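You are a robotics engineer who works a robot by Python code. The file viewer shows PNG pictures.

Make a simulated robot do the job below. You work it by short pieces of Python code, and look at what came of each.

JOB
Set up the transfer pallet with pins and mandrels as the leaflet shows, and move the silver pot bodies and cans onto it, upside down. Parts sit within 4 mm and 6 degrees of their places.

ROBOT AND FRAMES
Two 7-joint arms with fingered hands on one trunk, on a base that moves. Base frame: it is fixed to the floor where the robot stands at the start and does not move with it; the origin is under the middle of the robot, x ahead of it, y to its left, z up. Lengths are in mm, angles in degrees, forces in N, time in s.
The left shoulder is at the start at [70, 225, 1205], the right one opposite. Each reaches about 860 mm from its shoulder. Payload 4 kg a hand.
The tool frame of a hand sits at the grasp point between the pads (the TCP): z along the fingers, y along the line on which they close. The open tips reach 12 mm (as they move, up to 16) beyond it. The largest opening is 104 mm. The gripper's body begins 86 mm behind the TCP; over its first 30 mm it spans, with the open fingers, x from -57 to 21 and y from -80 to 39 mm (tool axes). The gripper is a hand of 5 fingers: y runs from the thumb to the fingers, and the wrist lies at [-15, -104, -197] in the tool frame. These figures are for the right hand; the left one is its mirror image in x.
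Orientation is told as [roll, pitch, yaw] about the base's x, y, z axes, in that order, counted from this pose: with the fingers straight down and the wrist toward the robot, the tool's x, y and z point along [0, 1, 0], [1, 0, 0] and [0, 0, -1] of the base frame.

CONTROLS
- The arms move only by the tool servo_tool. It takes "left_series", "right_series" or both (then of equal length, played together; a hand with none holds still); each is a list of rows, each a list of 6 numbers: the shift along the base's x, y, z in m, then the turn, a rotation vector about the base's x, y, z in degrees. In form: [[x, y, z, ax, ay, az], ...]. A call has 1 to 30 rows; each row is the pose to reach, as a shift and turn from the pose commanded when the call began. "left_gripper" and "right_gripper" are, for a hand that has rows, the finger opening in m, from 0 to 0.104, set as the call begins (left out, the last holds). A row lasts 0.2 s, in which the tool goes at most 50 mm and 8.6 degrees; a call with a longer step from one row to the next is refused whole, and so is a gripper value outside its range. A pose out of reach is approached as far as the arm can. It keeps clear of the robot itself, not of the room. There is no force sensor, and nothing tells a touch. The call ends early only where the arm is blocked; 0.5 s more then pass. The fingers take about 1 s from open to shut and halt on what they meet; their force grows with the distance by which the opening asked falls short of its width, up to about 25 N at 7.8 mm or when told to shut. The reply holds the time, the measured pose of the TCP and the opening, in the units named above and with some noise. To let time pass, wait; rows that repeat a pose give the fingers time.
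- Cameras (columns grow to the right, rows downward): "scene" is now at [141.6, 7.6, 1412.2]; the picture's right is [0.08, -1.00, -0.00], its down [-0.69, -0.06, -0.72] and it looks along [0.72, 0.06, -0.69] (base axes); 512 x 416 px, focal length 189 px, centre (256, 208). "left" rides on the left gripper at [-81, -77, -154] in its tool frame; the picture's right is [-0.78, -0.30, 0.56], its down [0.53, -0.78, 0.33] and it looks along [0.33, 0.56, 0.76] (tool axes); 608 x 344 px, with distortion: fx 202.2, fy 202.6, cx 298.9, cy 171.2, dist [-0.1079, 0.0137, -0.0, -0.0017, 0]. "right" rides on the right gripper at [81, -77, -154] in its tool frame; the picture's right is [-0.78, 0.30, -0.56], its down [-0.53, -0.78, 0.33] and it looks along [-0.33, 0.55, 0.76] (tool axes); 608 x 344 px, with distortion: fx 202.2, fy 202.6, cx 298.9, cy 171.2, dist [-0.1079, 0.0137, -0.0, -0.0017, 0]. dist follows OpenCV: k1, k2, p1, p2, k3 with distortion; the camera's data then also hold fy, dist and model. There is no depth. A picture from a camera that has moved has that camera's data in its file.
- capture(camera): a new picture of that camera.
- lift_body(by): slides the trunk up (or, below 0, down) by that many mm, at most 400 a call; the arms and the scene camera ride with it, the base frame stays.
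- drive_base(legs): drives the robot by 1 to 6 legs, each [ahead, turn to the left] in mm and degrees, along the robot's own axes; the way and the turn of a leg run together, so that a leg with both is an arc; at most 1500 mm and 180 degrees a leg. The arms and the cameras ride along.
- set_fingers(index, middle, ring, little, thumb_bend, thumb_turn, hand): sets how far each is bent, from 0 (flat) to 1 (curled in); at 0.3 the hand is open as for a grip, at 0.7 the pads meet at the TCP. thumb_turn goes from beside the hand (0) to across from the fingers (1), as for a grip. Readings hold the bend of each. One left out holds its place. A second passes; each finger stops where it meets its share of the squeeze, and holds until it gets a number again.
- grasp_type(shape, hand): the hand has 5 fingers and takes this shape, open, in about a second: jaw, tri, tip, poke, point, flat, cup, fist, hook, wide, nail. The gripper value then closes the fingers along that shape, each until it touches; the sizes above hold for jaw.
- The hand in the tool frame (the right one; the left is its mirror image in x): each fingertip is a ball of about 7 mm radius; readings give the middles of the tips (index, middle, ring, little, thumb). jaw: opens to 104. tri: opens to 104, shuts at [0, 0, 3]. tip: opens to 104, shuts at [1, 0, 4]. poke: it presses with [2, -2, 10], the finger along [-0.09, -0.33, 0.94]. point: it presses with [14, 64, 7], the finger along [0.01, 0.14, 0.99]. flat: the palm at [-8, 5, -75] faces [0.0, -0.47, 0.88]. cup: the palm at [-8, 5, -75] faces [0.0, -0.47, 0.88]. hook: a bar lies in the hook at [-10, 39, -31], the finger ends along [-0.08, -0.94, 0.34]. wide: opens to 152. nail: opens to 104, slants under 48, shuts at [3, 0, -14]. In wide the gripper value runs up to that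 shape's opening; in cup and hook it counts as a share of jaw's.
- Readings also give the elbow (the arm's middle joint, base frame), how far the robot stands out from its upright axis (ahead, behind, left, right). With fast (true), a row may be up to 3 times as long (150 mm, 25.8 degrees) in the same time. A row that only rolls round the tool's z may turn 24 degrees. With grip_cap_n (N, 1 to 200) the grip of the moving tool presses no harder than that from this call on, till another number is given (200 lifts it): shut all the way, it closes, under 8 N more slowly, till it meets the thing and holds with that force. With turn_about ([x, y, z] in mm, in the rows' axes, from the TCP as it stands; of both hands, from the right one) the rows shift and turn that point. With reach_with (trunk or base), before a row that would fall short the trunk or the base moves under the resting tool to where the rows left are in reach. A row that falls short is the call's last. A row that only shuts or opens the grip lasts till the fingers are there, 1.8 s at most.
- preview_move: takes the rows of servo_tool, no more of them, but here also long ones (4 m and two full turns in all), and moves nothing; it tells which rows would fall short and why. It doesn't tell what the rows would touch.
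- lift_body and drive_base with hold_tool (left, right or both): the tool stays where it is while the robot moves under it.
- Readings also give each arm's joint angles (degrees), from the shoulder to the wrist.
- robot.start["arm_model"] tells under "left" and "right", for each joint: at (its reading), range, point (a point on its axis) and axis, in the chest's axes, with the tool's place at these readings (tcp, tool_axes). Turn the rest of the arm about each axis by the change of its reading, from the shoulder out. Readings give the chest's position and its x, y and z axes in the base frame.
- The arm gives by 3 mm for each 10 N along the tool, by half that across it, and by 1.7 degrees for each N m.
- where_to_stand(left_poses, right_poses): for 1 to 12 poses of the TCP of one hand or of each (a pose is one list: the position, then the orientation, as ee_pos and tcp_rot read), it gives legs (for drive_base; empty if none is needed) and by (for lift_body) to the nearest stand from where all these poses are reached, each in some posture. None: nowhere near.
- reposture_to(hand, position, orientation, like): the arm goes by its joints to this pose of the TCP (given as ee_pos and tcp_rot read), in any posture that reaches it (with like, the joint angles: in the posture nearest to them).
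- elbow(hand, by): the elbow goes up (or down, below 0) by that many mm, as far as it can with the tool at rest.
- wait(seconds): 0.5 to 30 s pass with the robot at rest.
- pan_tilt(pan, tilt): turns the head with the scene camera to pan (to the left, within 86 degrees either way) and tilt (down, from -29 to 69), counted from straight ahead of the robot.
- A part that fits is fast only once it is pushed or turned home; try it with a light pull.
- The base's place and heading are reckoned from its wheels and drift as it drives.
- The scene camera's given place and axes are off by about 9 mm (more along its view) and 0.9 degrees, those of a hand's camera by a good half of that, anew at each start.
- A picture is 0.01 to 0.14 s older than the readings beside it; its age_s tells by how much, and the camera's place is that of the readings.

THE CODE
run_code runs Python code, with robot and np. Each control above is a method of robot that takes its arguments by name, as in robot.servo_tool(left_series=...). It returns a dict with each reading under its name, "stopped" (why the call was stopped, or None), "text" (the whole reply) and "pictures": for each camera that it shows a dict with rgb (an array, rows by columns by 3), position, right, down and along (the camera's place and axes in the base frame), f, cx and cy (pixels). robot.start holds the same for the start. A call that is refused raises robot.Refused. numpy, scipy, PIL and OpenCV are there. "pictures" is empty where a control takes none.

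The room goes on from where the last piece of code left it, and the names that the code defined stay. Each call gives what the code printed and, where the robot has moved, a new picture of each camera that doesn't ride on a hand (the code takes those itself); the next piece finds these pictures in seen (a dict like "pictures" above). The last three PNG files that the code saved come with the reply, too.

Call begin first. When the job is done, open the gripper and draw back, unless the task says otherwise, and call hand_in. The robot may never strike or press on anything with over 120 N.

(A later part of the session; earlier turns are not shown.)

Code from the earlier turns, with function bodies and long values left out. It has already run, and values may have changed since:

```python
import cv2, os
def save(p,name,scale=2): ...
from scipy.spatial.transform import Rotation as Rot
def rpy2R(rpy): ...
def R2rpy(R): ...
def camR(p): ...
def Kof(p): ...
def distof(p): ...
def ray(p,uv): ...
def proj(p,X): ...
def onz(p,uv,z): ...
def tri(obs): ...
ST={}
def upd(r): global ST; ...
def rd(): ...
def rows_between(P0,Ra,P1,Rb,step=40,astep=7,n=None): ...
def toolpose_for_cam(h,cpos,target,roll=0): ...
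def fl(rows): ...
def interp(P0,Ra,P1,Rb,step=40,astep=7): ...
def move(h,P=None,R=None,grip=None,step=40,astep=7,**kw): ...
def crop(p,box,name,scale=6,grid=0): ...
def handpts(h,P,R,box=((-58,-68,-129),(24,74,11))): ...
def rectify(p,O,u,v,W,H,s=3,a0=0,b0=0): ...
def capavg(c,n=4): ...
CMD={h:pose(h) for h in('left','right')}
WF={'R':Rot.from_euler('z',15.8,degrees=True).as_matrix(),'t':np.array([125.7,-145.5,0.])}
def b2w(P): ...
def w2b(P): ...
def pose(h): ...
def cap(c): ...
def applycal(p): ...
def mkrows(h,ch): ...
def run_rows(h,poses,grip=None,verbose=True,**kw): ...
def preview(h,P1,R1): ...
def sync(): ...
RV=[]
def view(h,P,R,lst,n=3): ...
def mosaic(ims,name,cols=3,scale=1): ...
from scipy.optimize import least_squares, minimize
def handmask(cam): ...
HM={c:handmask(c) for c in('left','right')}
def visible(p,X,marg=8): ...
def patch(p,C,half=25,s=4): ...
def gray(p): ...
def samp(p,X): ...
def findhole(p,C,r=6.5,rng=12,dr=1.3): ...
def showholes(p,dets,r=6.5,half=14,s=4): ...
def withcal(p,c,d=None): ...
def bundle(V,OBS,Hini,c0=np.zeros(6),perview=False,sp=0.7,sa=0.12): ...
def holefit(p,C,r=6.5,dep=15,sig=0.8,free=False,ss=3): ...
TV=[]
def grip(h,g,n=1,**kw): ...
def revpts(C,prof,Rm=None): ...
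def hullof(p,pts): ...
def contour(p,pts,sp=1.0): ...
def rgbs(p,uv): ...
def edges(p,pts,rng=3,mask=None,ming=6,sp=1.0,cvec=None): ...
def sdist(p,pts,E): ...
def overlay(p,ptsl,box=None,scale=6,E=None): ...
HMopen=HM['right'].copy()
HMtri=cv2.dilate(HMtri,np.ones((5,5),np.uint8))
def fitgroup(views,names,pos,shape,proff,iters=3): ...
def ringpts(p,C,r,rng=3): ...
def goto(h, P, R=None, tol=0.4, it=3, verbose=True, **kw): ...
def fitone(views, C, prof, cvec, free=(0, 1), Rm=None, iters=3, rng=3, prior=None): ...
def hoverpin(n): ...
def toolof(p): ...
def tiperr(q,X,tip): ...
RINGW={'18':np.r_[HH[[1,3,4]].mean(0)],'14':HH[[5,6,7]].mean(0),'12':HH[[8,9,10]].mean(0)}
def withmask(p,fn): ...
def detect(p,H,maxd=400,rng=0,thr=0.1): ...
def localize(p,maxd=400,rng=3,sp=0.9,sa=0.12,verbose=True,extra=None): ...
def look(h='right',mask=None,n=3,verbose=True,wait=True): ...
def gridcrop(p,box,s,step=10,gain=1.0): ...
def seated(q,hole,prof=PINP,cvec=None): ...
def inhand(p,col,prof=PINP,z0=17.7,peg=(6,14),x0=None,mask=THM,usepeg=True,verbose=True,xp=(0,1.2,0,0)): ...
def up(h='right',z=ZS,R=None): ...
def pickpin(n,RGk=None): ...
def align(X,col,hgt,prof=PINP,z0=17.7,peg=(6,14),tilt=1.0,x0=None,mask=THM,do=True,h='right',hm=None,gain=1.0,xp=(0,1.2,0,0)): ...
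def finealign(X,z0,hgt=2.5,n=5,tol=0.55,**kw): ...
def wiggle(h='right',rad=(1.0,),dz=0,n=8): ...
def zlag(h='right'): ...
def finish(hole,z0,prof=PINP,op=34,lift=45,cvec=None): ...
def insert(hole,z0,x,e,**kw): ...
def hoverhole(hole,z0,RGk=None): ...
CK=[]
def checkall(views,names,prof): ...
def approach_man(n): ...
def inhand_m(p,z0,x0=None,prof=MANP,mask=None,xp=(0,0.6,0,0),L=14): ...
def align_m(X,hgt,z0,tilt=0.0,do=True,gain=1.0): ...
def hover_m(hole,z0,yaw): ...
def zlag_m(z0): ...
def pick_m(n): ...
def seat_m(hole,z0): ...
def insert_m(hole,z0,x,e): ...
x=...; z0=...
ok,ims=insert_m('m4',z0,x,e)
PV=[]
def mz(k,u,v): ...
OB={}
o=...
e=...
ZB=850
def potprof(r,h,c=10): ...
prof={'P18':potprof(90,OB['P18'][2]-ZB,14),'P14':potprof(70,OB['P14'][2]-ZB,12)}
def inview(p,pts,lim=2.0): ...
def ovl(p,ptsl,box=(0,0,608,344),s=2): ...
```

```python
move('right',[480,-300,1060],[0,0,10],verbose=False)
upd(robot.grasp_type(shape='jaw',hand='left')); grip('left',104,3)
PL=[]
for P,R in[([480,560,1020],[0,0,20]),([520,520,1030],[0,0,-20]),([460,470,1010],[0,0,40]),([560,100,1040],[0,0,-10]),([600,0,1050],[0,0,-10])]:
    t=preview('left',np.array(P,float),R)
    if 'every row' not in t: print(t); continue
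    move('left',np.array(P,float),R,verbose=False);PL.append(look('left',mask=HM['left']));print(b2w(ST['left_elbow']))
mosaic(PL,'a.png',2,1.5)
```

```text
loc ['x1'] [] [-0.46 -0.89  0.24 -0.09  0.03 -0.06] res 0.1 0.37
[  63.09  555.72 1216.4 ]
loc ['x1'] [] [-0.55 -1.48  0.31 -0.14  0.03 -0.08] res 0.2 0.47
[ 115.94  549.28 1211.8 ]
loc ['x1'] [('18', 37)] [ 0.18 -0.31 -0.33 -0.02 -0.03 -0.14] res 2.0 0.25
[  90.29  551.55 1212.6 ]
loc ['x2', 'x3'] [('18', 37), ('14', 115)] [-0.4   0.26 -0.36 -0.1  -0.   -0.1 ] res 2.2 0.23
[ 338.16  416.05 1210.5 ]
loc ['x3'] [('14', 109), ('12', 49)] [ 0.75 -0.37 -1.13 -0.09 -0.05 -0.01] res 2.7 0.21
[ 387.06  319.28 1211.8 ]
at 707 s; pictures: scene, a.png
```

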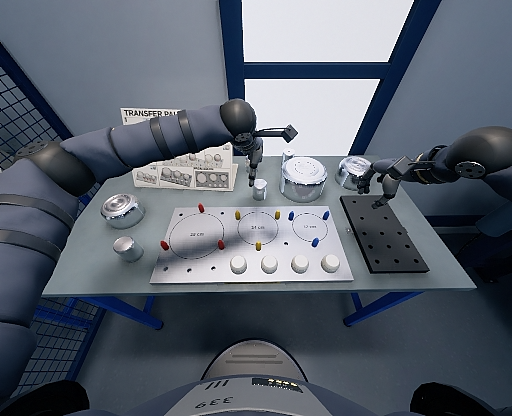

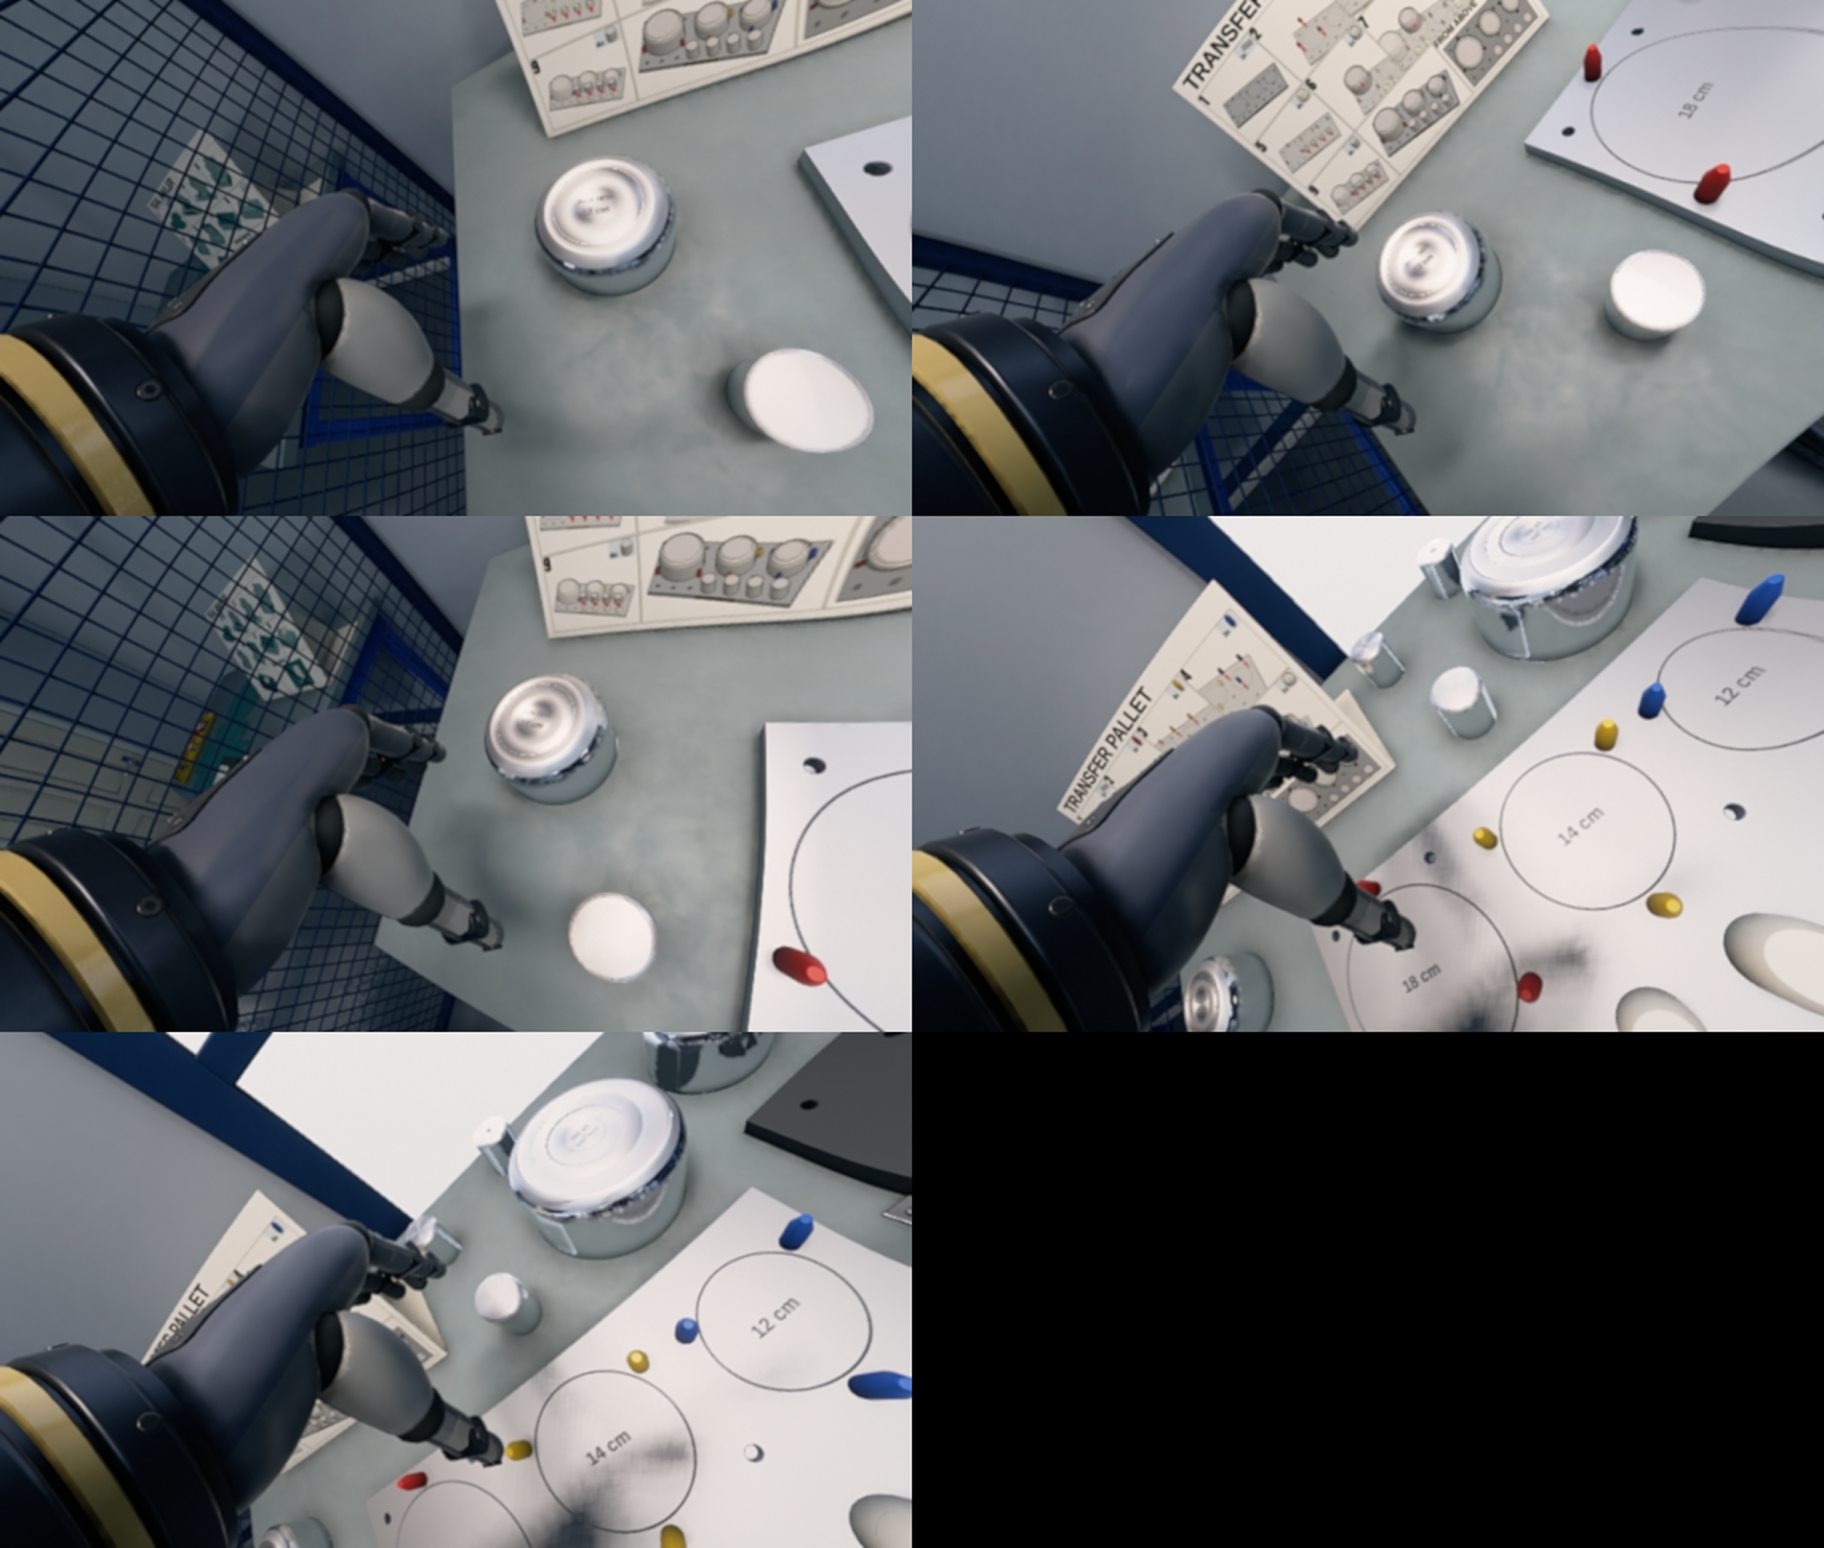

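```python
def mzl(k,u,v): return (PL[k],np.array([u-912*(k%2),v-516*(k//2)])/1.5)
OB['P12'],e=tri([mzl(0,597,205),mzl(1,1424,258),mzl(2,535,718)]);print(OB['P12'],e)
OB['Cd'],e=tri([mzl(0,807,398),mzl(1,1657,289),mzl(2,612,937)]);print(OB['Cd'],e)
def potprof(r,h,c=10):
    a=np.radians([0,30,60,90]);return [(r,0)]+[(r-c+c*np.cos(t),h-c+c*np.sin(t)) for t in a]
def fitpot(views,C,r,h,c,zb=ZB,freez=True):
    x=np.array([C[0],C[1],r,h,c,zb]);x0=x.copy()
    pts=lambda x:revpts(np.r_[x[:2],x[5]],potprof(x[2],x[3],x[4]))
    vs=[p for p in views if inview(p,pts(x),2.2) and np.linalg.norm(p['position']-C)<450]
    for it in range(4):
        Es=[edges(p,pts(x),3 if it==0 else 1.5,p.get('mask',HM[p['cam']]),ming=5,sp=1.5) for p in vs]
        f=lambda x:np.concatenate([sdist(p,pts(x),E)/0.3 for p,E in zip(vs,Es) if len(E)]+[(x-x0)/[9,9,5,9,5,2 if freez else 0.01]])
        s=least_squares(f,x,loss='soft_l1');x=s.x
    print(x,[len(E) for E in Es],round(np.median(np.abs(s.fun))*.3,2))
    return x,[cv2.resize(overlay(p,[pts(x)],E=E,scale=4),(400,400)) for p,E in zip(vs,Es) if len(E)>30]
ALL=PV+TV[:3]+PL+RV[:5]
FIT={};IM=[]
for n,(r_,h_,c_) in {'P18':(89,104,18),'P14':(69,82,14),'P12':(59,70,12),'Ca':(28,66,3),'Cb':(28,66,3),'Cc':(28,66,3),'Cd':(28,66,3)}.items():
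    print(n,end=' ');FIT[n],ims=fitpot(ALL,OB[n],r_,h_,c_);IM+=ims[:2]
mosaic(IM,'a.png',5)
```

```text
[575.64 472.58 922.98] [0.9, 1.4, 1.1]
[419.66 383.53 917.77] [2.5, 1.4, 0.9]
P18 [ 738.36 -192.92   90.24  104.49   20.38  848.07] [184, 258, 257, 101, 81, 153, 157, 226, 179, 0] 0.35
P14 [ 791.76 -429.03   70.49   85.02   19.57  846.85] [96, 10, 138, 145, 148] 0.29
P12 [575.22 473.32  59.83  74.83  28.76 850.95] [155, 133, 139, 83] 0.32
Ca [685.58 -17.71  27.91  73.04   7.92 850.31] [95, 131, 79, 87, 86, 82, 100, 55, 0, 29, 76] 0.26
Cb [855.67  16.65  27.93  71.19   3.74 846.56] [115, 80, 30] 0.2
Cc [ 902.76 -153.13   24.2    71.99   -0.    850.33] [61] 0.14
Cd [420.01 384.24  25.6   67.93  -2.45 848.66] [165, 108, 64, 0, 69, 101, 37] 0.34
at 707 s; pictures: a.png
```

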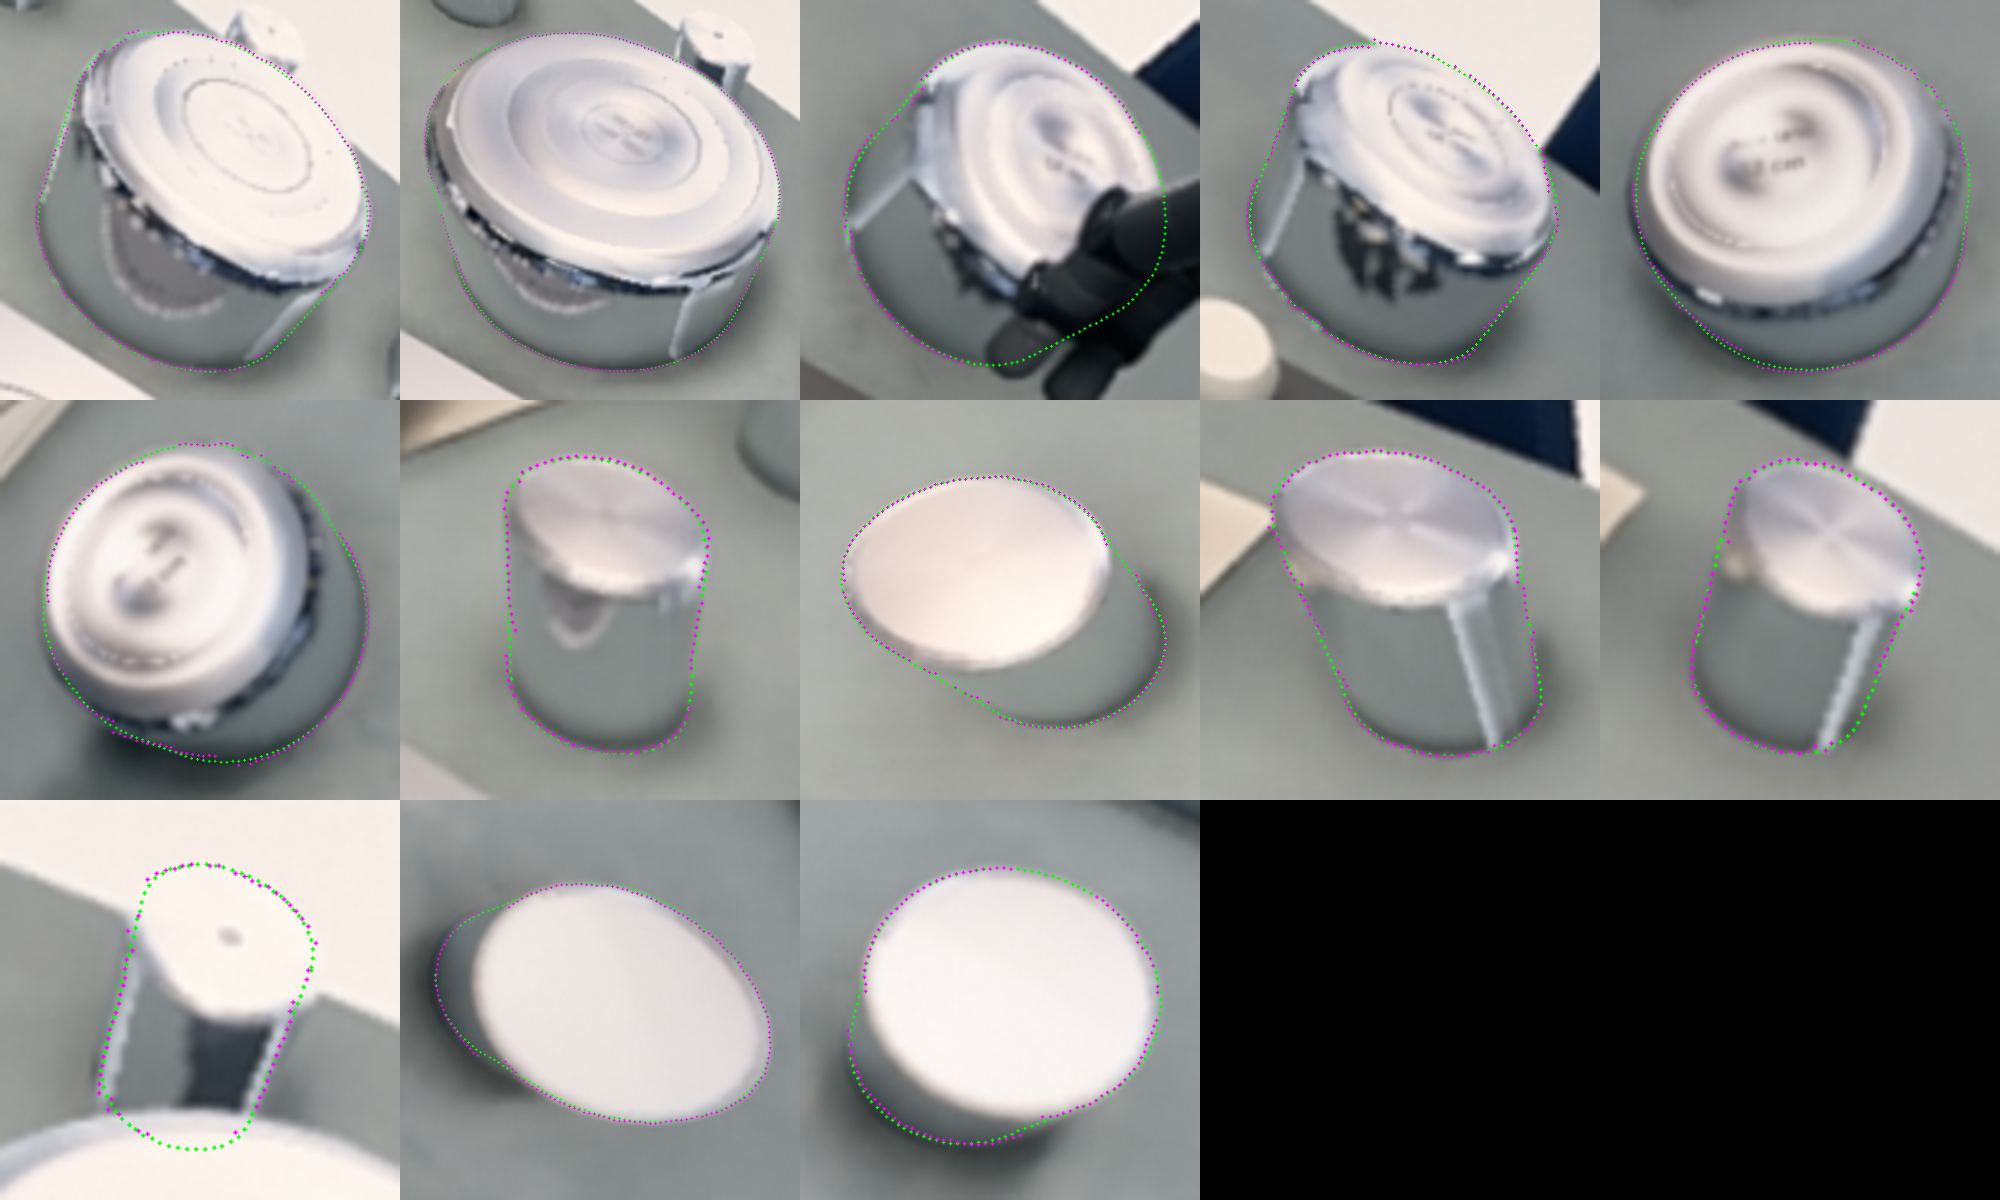

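```python
move('left',[400,250,1060],[0,0,-10],verbose=False)
move('right',[400,-230,1060],[0,0,10],verbose=False)
def drive(d):
    before={h:(CMD[h][0]-pose(h)[0]) for h in CMD};old={h:pose(h) for h in CMD}
    c0=np.array(ST['chest position']);A0=np.array(ST['chest axes']).T
    r=upd(robot.drive_base(legs=[[d,0]]));rd()
    print(r['stopped'],ST['robot x, y, heading'],b2w(ST['chest position']))
    for h in CMD: CMD[h]=pose(h)
drive(100)
print(CMD)
def relocate(views):
    # rigid planar correction of the work frame from several views
    ds=[]
    for p in views:
        q,d=localize(p,rng=6,sp=5,sa=0.5);q2,d2=localize(q,rng=2,sp=5,sa=0.5)
        ds.append(d2)
    return np.array(ds)
V=[]
for h,P,R in[('left',[480,250,1020],[0,0,-10]),('right',[480,-130,1020],[0,0,20]),('right',[480,-30,1020],[0,0,30]),('left',[480,330,1020],[0,0,0])]:
    move(h,np.array(P,float),R,verbose=False);rd();p=capavg(h,3);p['mask']=HMtri if h=='right' else HM['left'];V.append(p)
    if h=='right' and P[1]>-100: move('right',[480,-250,1060],[0,0,10],verbose=False)
print(relocate(V))
```

```text
None [221.8, -117.0, 16.0] [ 101.28   -0.18 1219.6 ]
{'left': (array([ 499.36,  251.54, 1058.3 ]), array([[ 0.17,  0.99,  0.  ],
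       [ 0.99, -0.17,  0.  ],
       [ 0.  ,  0.  , -1.  ]])), 'right': (array([ 501.77, -227.31, 1060.3 ]), array([[-0.17,  0.98,  0.  ],
       [ 0.98,  0.17, -0.  ],
       [-0.  ,  0.  , -1.  ]]))}
STOP/ERR None [19.92  0.24 38.6 ] [ 0.05 -0.31  0.3 ]
t: 716.2
left_ee_pos: [538.6, 231.4, 1058.6]
left_tcp_rot: [0.1, -0.3, 6.1]
left_finger_gap: 98.1
left_shape: jaw
left_bend: [0.31, 0.3, 0.3, 0.31, 0.33, 0.97]
left_fingertips: [[-5.6, 57.6, 3.5], [11.5, 58.7, 4.2], [28.1, 60.1, -0.3], [42.3, 56.5, -18.8], [0.1, -59.0, 1.5]]
left_joint angles: [85.4, 81.3, -75.6, 143.8, 67.2, -74.3, 55.8]
left_elbow: [204.3, 447.5, 1215.8]
left hand out of reach, approached as far as the arm can: row 1 (row 1: joint 4 at its end (1 is at the shoulder); short by 20.0 mm and 0.0 degrees)
right_ee_pos: [670.4, -227.6, 1060.4]
right_tcp_rot: [-0.1, -0.1, 25.8]
right_finger_gap: 35.6
right_shape: tri
right_bend: [0.55, 0.56, 0.95, 0.96, 0.56, 1.0]
right_fingertips: [[8.8, 24.3, 4.1], [-9.3, 25.4, 4.3], [-24.9, -6.9, -56.0], [-36.6, -7.6, -61.6], [-0.2, -25.7, 2.8]]
right_joint angles: [77.7, 74.9, -66.7, 144.0, 65.7, -79.8, 59.4]
right_elbow: [537.0, -587.7, 1203.8]
left joints allow a turn about the tool's z of: [230.0, 0.0]
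trunk travel left (down, up): [-713.0, 227.0]
robot x, y, heading: [221.8, -117.0, 16.0]
stands out: [477.0, 270.0, 615.0, 606.0]
chest position: [223.2, -118.1, 1219.6]
chest axes: [[0.9622, 0.2724, -0.0001], [-0.2724, 0.9622, 0.0], [0.0001, 0.0, 1.0]]
head pan, tilt: [-0.1, 50.0]
Traceback (most recent call last):
  File "code64", line 21, in <module>
    move(h,np.array(P,float),R,verbose=False);rd();p=capavg(h,3);p['mask']=HMtri if h=='right' else HM['left'];V.append(p)
    ~~~~^^^^^^^^^^^^^^^^^^^^^^^^^^^^^^^^^^^^^
  File "code4", line 30, in move
    return run_rows(h,interp(P0,Ra,P,R,step,astep),grip,**kw)
  File "code12", line 36, in run_rows
    print('STOP/ERR',r['stopped'],e,ea); print(r['text']); CMD[h]=pose(h); raise RuntimeError('move fell short')
                                                                           ^^^^^^^^^^^^^^^^^^^^^^^^^^^^^^^^^^^^^
RuntimeError: move fell short
at 716 s; pictures: scene
```

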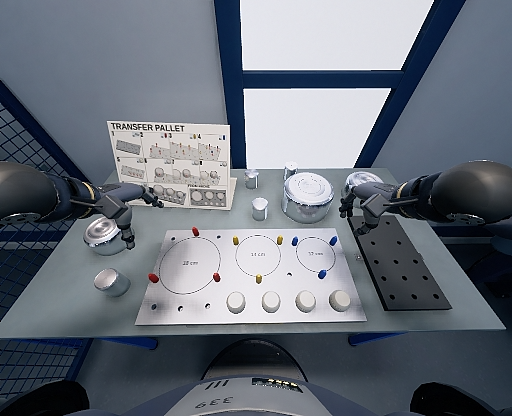

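```python
def wristd(h,P,R):
    R=np.array(R,float)
    if R.ndim==1:R=rpy2R(R)
    s=1 if h=='left' else -1
    c=b2w(ST['chest position']);A=WF['R'].T@np.array(ST['chest axes']).T
    return round(float(np.linalg.norm(P+R@np.array([15*s,-104,-197])-(c+A@np.array([70,225*s,0])))))
V=[]
for h,P,R in[('left',[540,250,1020],[0,0,-10]),('left',[500,200,1000],[0,0,-45]),('left',[540,330,1040],[0,0,0]),('right',[520,-130,1020],[0,0,20]),('right',[490,-30,1000],[0,0,45])]:
    P=np.array(P,float);print(wristd(h,P,R))
    move(h,P,R,verbose=False);rd();p=capavg(h,3);p['mask']=HMtri if h=='right' else HM['left'];V.append(p)
move('right',[540,-250,1060],[0,0,10],verbose=False)
print(relocate(V))
```

```text
275
274
291
260
280
loc ['x1', 'x2', 'f3'] [('18', 112), ('14', 36)] [-0.24 -1.13 -1.68  0.04 -0.11 -0.11] res 1.9 0.21
loc ['x1', 'x2', 'f3'] [('18', 119), ('14', 40)] [-0.01 -1.34 -1.61  0.08 -0.07 -0.11] res 2.0 0.17
loc ['x2', 'f1', 'f2', 'f3'] [('18', 93), ('14', 37)] [-0.58 -2.36 -2.17  0.24  0.03  0.02] res 1.3 0.16
loc ['x2', 'f1', 'f2', 'f3'] [('18', 99), ('14', 39)] [-0.38 -2.7  -2.04  0.3   0.07  0.02] res 1.4 0.17
loc ['x1', 'x2', 'f2'] [('18', 102)] [-0.23 -0.52 -1.34 -0.24 -0.06 -0.15] res 0.8 0.16
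loc ['x1', 'x2', 'f2'] [('18', 119)] [-0.25 -0.68 -1.29 -0.21 -0.06 -0.15] res 0.8 0.13
loc ['x2', 'x3'] [('14', 96), ('12', 66)] [-1.86  0.1  -0.62  0.02 -0.33  0.  ] res 1.5 0.23
loc ['x2', 'x3'] [('14', 105), ('12', 75)] [-2.05  0.09 -0.7   0.02 -0.37  0.01] res 1.3 0.21
loc ['x2', 'x3', 'f2', 'f3'] [('18', 36), ('14', 82), ('12', 33)] [ 0.5  -0.71 -0.48  0.32 -0.02  0.18] res 3.3 0.27
loc ['x2', 'x3', 'f2', 'f3'] [('18', 35), ('14', 89), ('12', 36)] [ 0.43 -0.96 -0.56  0.36 -0.05  0.19] res 3.1 0.31
[[-0.01 -1.34 -1.61  0.08 -0.07 -0.11]
 [-0.38 -2.7  -2.04  0.3   0.07  0.02]
 [-0.25 -0.68 -1.29 -0.21 -0.06 -0.15]
 [-2.05  0.09 -0.7   0.02 -0.37  0.01]
 [ 0.43 -0.96 -0.56  0.36 -0.05  0.19]]
at 734 s; pictures: scene
```

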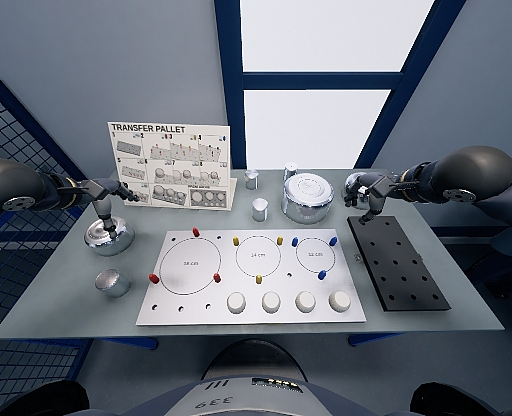

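```python
WF['t']=WF['t']-WF['R']@np.array([-0.4,-0.8,0])
sync()
def run2(pl,pr,gl=None,gr=None,verbose=True,tol=10,**kw):
    assert len(pl)==len(pr)
    for i in range(0,len(pl),30):
        a={'left_series':mkrows('left',pl[i:i+30]),'right_series':mkrows('right',pr[i:i+30])}
        if gl is not None:a['left_gripper']=gl/1000
        if gr is not None:a['right_gripper']=gr/1000
        a.update(kw);r=upd(robot.servo_tool(**a))
        CMD['left']=pl[i:i+30][-1];CMD['right']=pr[i:i+30][-1]
        es={h:pose(h)[0]-CMD[h][0] for h in CMD}
        if r['stopped'] or max(np.linalg.norm(e) for e in es.values())>tol or 'out of reach' in r['text']:
            print(r['text'],es);raise RuntimeError('short')
    if verbose:
        for h in CMD: print(h,pose(h)[0],'err',es[h],Rot.from_matrix(pose(h)[1]@CMD[h][1].T).as_rotvec(degrees=True),'idx',ST[h+'_fingertips'][0],'th',ST[h+'_fingertips'][4])
    return r
def interpn(A,B,n,smooth=False):
    rv=Rot.from_matrix(B[1]@A[1].T).as_rotvec()
    ss=[(i/n if not smooth else (1-np.cos(np.pi*i/n))/2) for i in range(1,n+1)]
    return [(A[0]+(B[0]-A[0])*s,Rot.from_rotvec(rv*s).as_matrix()@A[1]) for s in ss]
def move2(L,Rr,step=30,astep=6,smooth=False,**kw):
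    n=max(len(interp(*CMD['left'],*L,step,astep)),len(interp(*CMD['right'],*Rr,step,astep)))
    if smooth:n=int(np.ceil(n*1.6))
    return run2(interpn(CMD['left'],L,n,smooth),interpn(CMD['right'],Rr,n,smooth),**kw)
RL2=rpy2R([-30,0,0]);RR2=rpy2R([30,0,0])
def holdposes(C,d):
    C=np.array(C,float)
    return (C+[0,d,0]-RL2@np.array([0,0,2.5]),RL2),(C-[0,d,0]-RR2@np.array([0,0,2.5]),RR2)
C18=np.array([738.4,-192.9,924]);D18=np.r_[RINGW['18'][:2],944]
way=[(C18+[0,0,100],92),(C18,92),(C18,72),(C18+[0,0,90],72),(np.array([600,-100,1014.]),72),(np.array([560,50,1014.]),72),(np.r_[D18[:2],1005],72),(D18,72),(D18,92),(D18+[0,0,90],92)]
pl=[];pr_=[];A,B=CMD['left'],CMD['right']
for C,d in way:
    L,Rr=holdposes(C,d);print(C,wristd('left',*L),wristd('right',*Rr))
    n=max(1,int(np.ceil(np.linalg.norm(L[0]-A[0])/90)));pl+=interpn(A,L,n);pr_+=interpn(B,Rr,n);A,B=L,Rr
print(len(pl))
print(robot.preview_move(left_series=mkrows('left',pl),right_series=mkrows('right',pr_))['text'])
```

```text
[ 738.4 -192.9 1024. ] 512 496
[ 738.4 -192.9  924. ] 528 513
[ 738.4 -192.9  924. ] 536 506
[ 738.4 -192.9 1014. ] 521 491
[ 600. -100. 1014.] 357 334
[ 560.   50. 1014.] 289 303
[ 485.99  192.21 1005.  ] 266 319
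[485.99 192.21 944.  ] 284 334
[485.99 192.21 944.  ] 295 321
[ 485.99  192.21 1034.  ] 274 301
19
every row is in reach
left fingertips at the last pose, as now bent (base frame): [[572.0, 271.0, 1038.0], [570.0, 285.0, 1028.0], [567.0, 301.0, 1023.0], [558.0, 322.0, 1032.0], [459.0, 245.0, 1036.0]]
right fingertips at the last pose, as now bent (base frame): [[586.0, 102.0, 1036.0], [591.0, 86.0, 1028.0], [572.0, 35.0, 1072.0], [575.0, 22.0, 1072.0], [540.0, 79.0, 1034.0]]
at 737 s; pictures: scene
```

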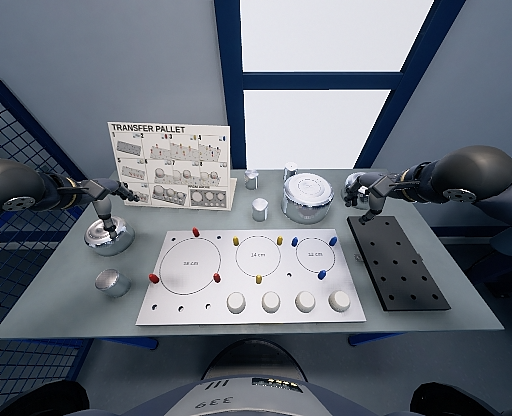

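```python
for h in('left','right'): upd(robot.grasp_type(shape='tip',hand=h))
move2((np.array([590,20,1050.]),RL2),(np.array([620,-290,1050.]),RR2),gl=104,gr=104)
move2(*holdposes(C18+[0,0,75],92));rd()
print(ST['left_fingertips'],ST['right_fingertips'],b2w(ST['left_elbow']),b2w(ST['right_elbow']))
pl=capavg('left');pr=capavg('right');ps=cap('scene')
P18P=potprof(90,103,19);P14P=potprof(70,82,17);P12P=potprof(60,72,15);CANP=potprof(28,70,3.5)
pt=revpts(np.r_[C18[:2],850],P18P)
mosaic([ovl(pl,[pt],s=1.5),ovl(pr,[pt],s=1.5),crop(ps,(150,80,454,252),None,3)],'a.png',2)
```

```text
left [ 587.79   18.16 1051.3 ] err [-2.21 -1.84  1.3 ] [ 0.   0.2 -0.1] idx [0.2, 58.1, 1.9] th [0.1, -59.0, 1.5]
right [ 620.06 -286.85 1049.5 ] err [ 0.06  3.15 -0.5 ] [-0.3  0.  -0. ] idx [0.6, 56.5, 2.6] th [0.1, -59.4, 2.9]
left [ 739.02 -101.85 1002.6 ] err [ 0.62 -2.2   1.43] [ 0.   0.2 -0.1] idx [0.2, 58.1, 1.9] th [0.1, -59.0, 1.5]
right [ 737.87 -285.16 1002.1 ] err [-0.53  0.99  0.93] [-0.3 -0.1 -0. ] idx [0.6, 56.5, 2.6] th [0.1, -59.4, 2.9]
[[0.2, 58.1, 1.9], [8.8, -3.6, -47.0], [24.5, -7.3, -55.2], [37.0, -8.5, -63.0], [0.1, -59.0, 1.5]] [[0.6, 56.5, 2.6], [-9.5, -3.6, -46.8], [-24.9, -6.9, -56.0], [-36.6, -7.6, -61.6], [0.1, -59.4, 2.9]] [ 489.7   283.39 1151.6 ] [ 339.12 -500.32 1161.3 ]
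at 747 s; pictures: scene, a.png
```

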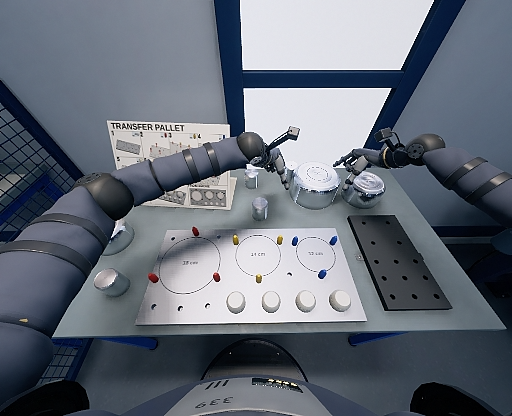

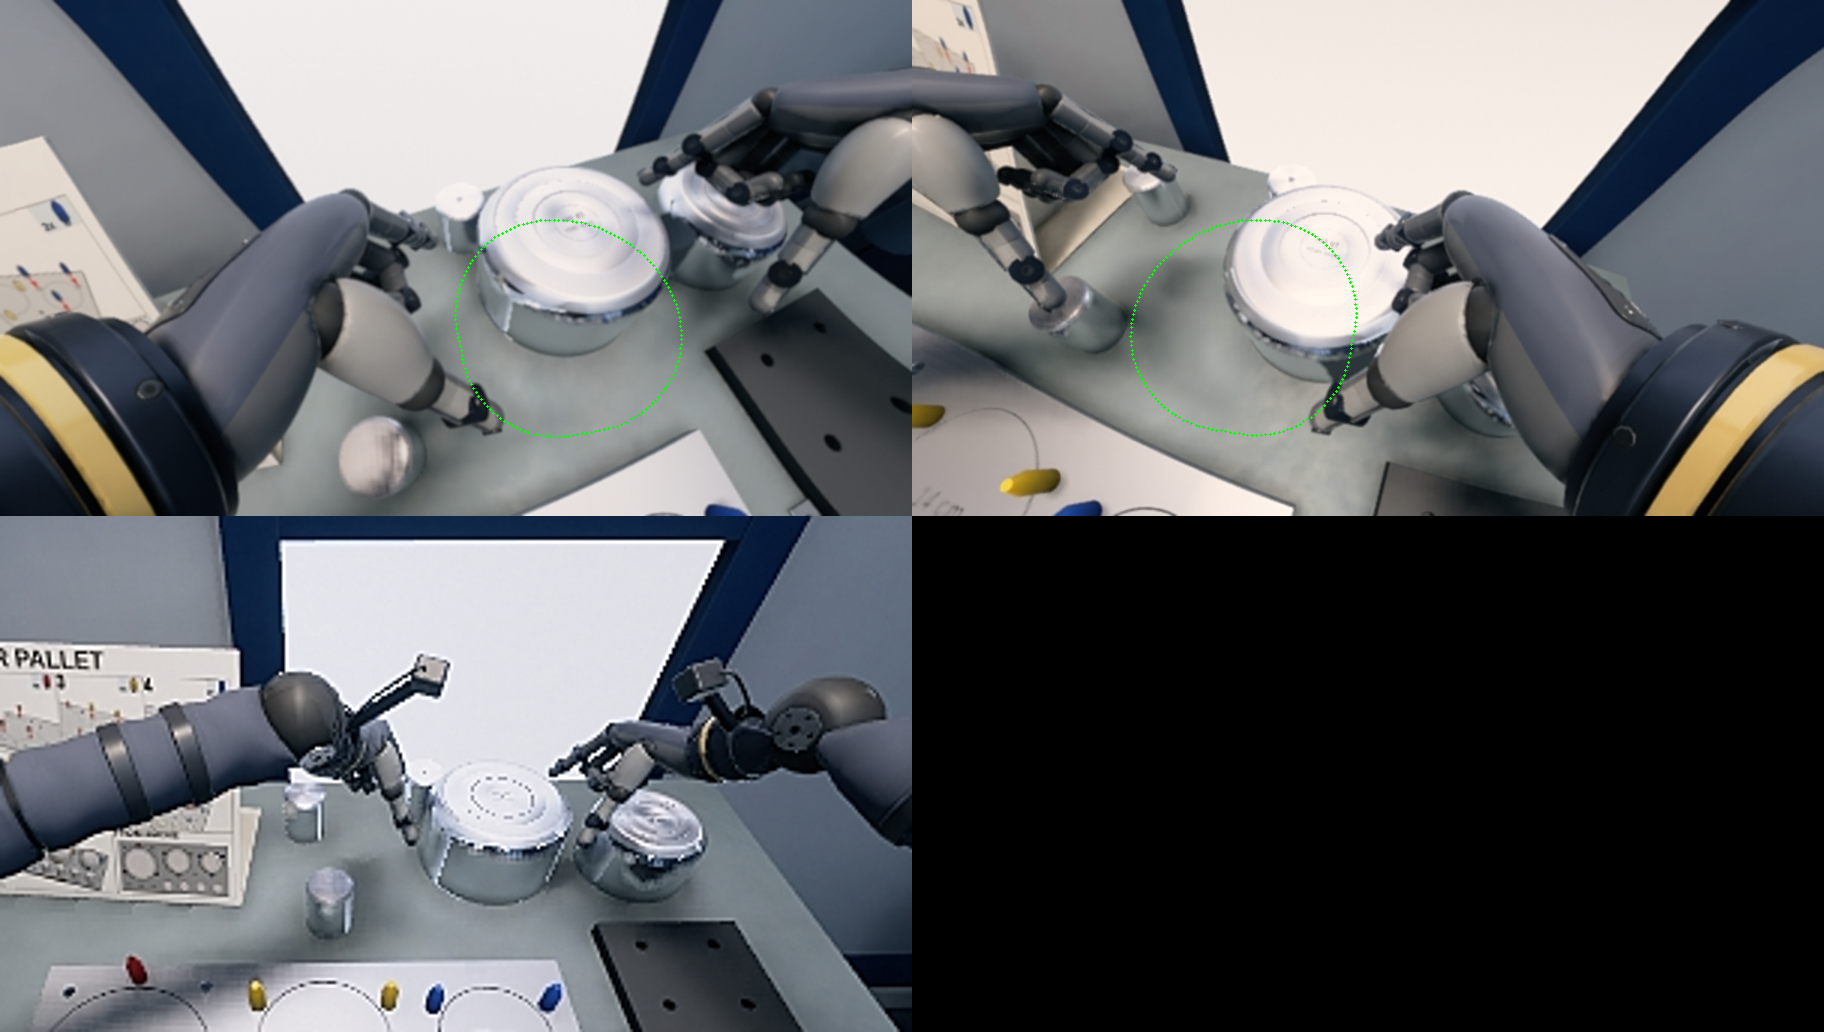

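```python
X,e=tri([(pl,np.array([575,222])/1.5),(pr,np.array([1322-912,243])/1.5)]);print(X,e,X[:2]-C18[:2])
pl['mask']=HM['left'];pr['mask']=HMopen
x,ims=fitpot([pl,pr],X,90,103,19,freez=False)
obs=[revpts(np.r_[x[:2],850],P18P),revpts(np.r_[FIT['P14'][:2],850],P14P)]+[revpts(np.r_[OB[n][:2],850],CANP) for n in('Ca','Cb','Cc')]
mosaic([ovl(pl,obs,(150,60,608,344),2),ovl(pr,obs,(0,60,458,344),2)],'a.png',2)
print(ST['text'])
```

```text
[ 804.7  -233.28  956.61] [1.9, 1.9] [ 66.3  -40.38]
[ 804.06 -234.56   90.45  107.6    29.37  850.  ] [228, 123] 0.42
t: 746.9
left_ee_pos: [864.8, -41.6, 1002.7]
left_tcp_rot: [-30.0, 0.3, 15.7]
left_finger_gap: 98.7
left_shape: tip
left_bend: [0.3, 0.93, 0.95, 0.96, 0.33, 0.97]
left_fingertips: [[0.2, 58.1, 1.9], [8.8, -3.6, -47.0], [24.5, -7.3, -55.2], [37.0, -8.5, -63.0], [0.1, -59.0, 1.5]]
left_joint angles: [77.5, 13.7, -81.0, 80.4, 49.9, -55.5, 83.3]
left_elbow: [519.9, 261.4, 1151.6]
right_ee_pos: [913.7, -218.2, 1001.9]
right_tcp_rot: [29.7, 0.0, 15.8]
right_finger_gap: 102.5
right_shape: tip
right_bend: [0.31, 0.93, 0.95, 0.96, 0.3, 0.97]
right_fingertips: [[0.6, 56.5, 2.6], [-9.5, -3.6, -46.8], [-24.9, -6.9, -56.0], [-36.6, -7.6, -61.6], [0.1, -59.4, 2.9]]
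right_joint angles: [69.1, 60.1, -69.1, 85.7, 89.3, -46.4, 29.9]
right_elbow: [588.4, -533.7, 1161.3]
trunk travel left (down, up): [-713.0, 227.0]
robot x, y, heading: [221.8, -117.0, 16.0]
stands out: [706.0, 270.0, 353.0, 572.0]
chest position: [222.6, -118.3, 1216.3]
chest axes: [[0.9622, 0.2724, -0.0001], [-0.2724, 0.9622, 0.0001], [0.0001, 0.0, 1.0]]
head pan, tilt: [-0.1, 50.0]
at 747 s; pictures: a.png
```

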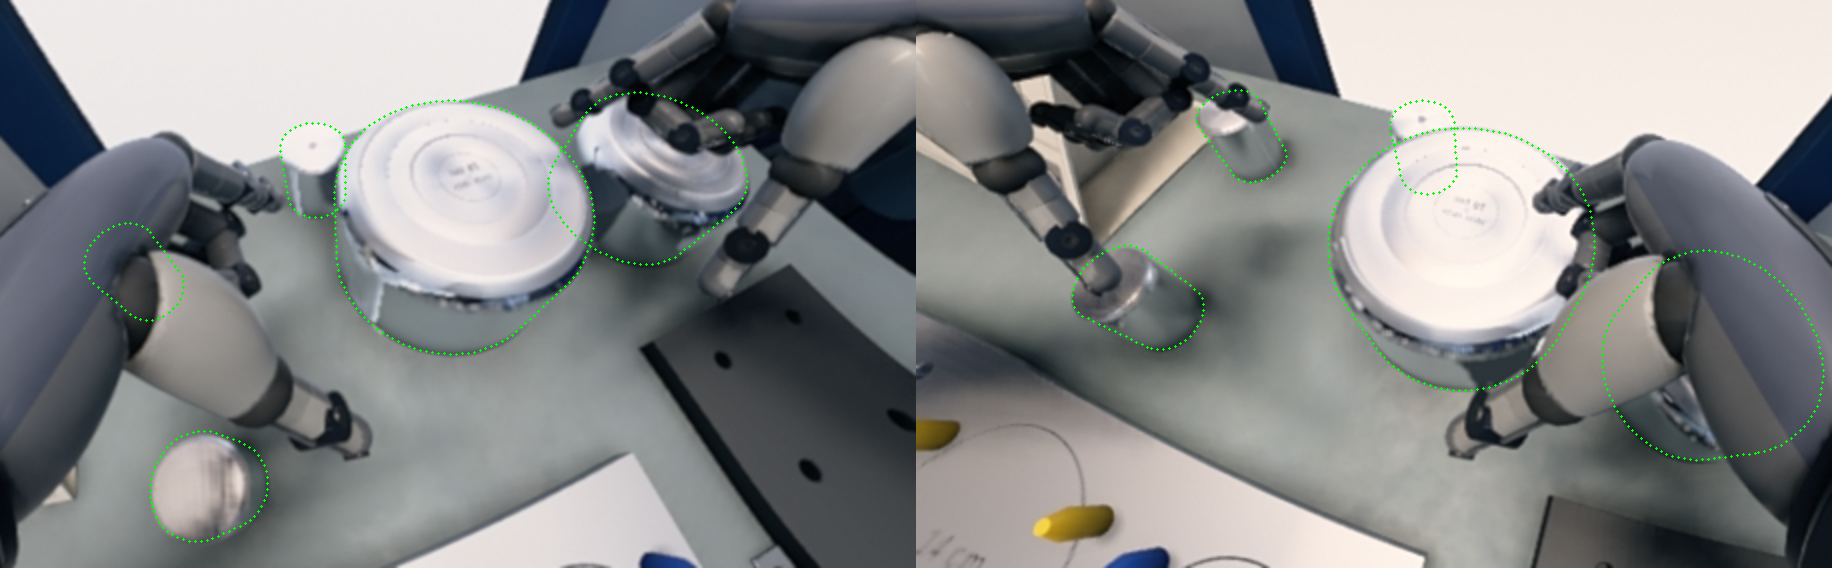

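```python
def holdposes(C,d,yaw=0):
    C=np.array(C,float);Z=Rot.from_euler('z',yaw,degrees=True).as_matrix()
    return (C+Z@([0,d,0]-RL2@np.array([0,0,2.5])),Z@RL2),(C+Z@(-np.array([0,d,0])-RR2@np.array([0,0,2.5])),Z@RR2)
move2(*holdposes(C18+[0,0,100],92),verbose=False)
r=upd(robot.lift_body(by=-50,hold_tool='both'));print(r['stopped'],ST['chest position']);sync();print(CMD['left'][0],CMD['right'][0])
C18=np.array([804.2,-234.3,924])
for z in(75,0):
    L,Rr=holdposes(C18+[0,0,z],90,8);print(wristd('left',*L),wristd('right',*Rr))
move2(*holdposes(C18+[0,0,75],90,8));rd()
def both(n=3):
    pl=capavg('left',n);pr=capavg('right',n);pl['mask']=HM['left'];pr['mask']=HMopen;return pl,pr
pl,pr=both()
obs=[revpts(np.r_[C18[:2],850],P18P),revpts(np.r_[FIT['P14'][:2],850],P14P)]+[revpts(np.r_[OB[n][:2],850],CANP) for n in('Ca','Cb','Cc')]
for p in(pl,pr):
    print(fitone([p],np.r_[C18[:2],850],P18P,None)[:3])
mosaic([ovl(pl,obs,(150,60,608,344),2),ovl(pr,obs,(0,60,458,344),2)],'a.png',2)
```

```text
None [222.5, -117.3, 1168.5]
[ 740.09 -101.01 1027.1 ] [ 737.88 -283.29 1027.1 ]
572 602
577 607
left [ 790.2  -144.29  999.3 ] err [-1.3  -0.35 -1.87] [-0.32  0.16 -0.1 ] idx [0.2, 58.1, 1.9] th [0.1, -59.0, 1.5]
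right [ 817.47 -325.56 1001.1 ] err [ 0.58 -0.9  -0.07] [ 0.21 -0.07  0.1 ] idx [0.6, 56.5, 2.6] th [0.1, -59.4, 2.9]
(array([0.83, 0.24, 0.  , 0.  , 0.  ]), [365], np.float64(0.35805338676976817))
(array([-0.7 , -3.04,  0.  ,  0.  ,  0.  ]), [306], np.float64(0.23489534094041176))
at 752 s; pictures: scene, a.png
```

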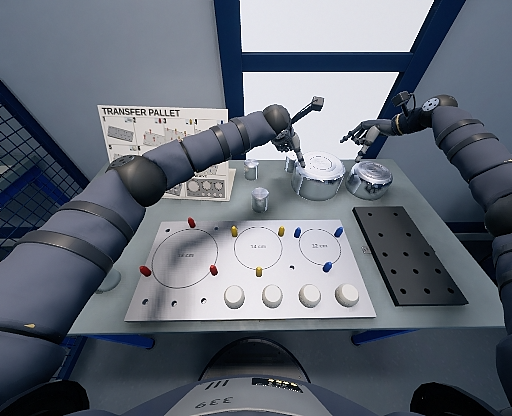

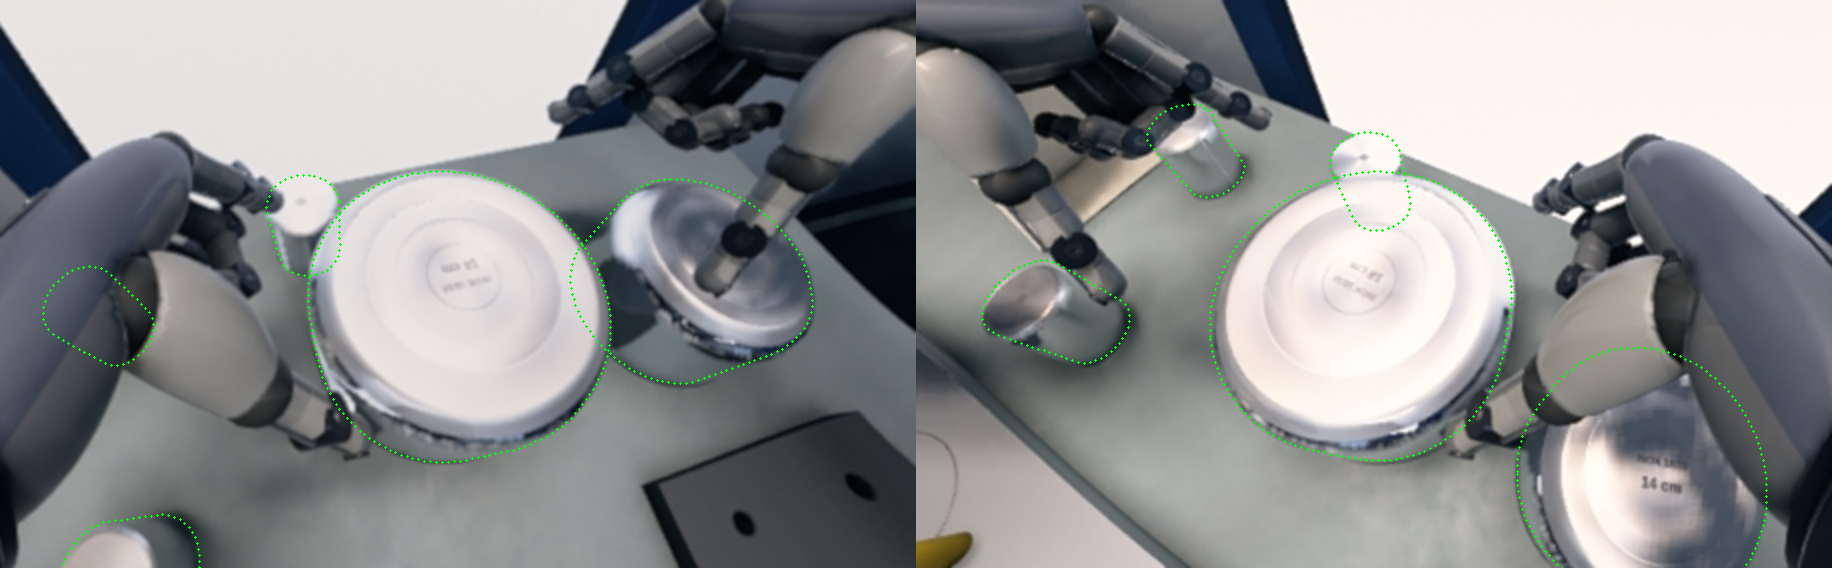

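```python
C18=np.array([804.2,-235.6,924])
move2(*holdposes(C18,90,8),step=10);rd()
pl0,pr0=both()
move2(*holdposes(C18,78,8),step=2);rd()
pl,pr=both()
mosaic([crop(pl0,(200,100,560,344),None,2.4),crop(pr0,(40,100,400,344),None,2.4),crop(pl,(200,100,560,344),None,2.4),crop(pr,(40,100,400,344),None,2.4)],'a.png',2)
```

```text
left [ 791.4  -144.83  925.3 ] err [-0.1   0.41 -0.87] [-0.18 -0.13 -0.  ] idx [0.2, 58.1, 1.9] th [0.1, -59.0, 1.5]
right [ 817.77 -328.56  924.7 ] err [ 0.87 -2.59 -1.47] [ 0.13 -0.18  0.  ] idx [0.6, 56.5, 2.6] th [0.1, -59.4, 2.9]
left [ 793.53 -156.04  924.5 ] err [ 0.36  1.09 -1.67] [-0.18 -0.13 -0.  ] idx [0.2, 58.1, 1.9] th [0.1, -59.0, 1.5]
right [ 815.13 -315.13  925.4 ] err [-0.1  -1.05 -0.77] [ 0.13 -0.18  0.  ] idx [0.6, 56.5, 2.6] th [0.1, -59.4, 2.9]
at 757 s; pictures: scene, a.png
```

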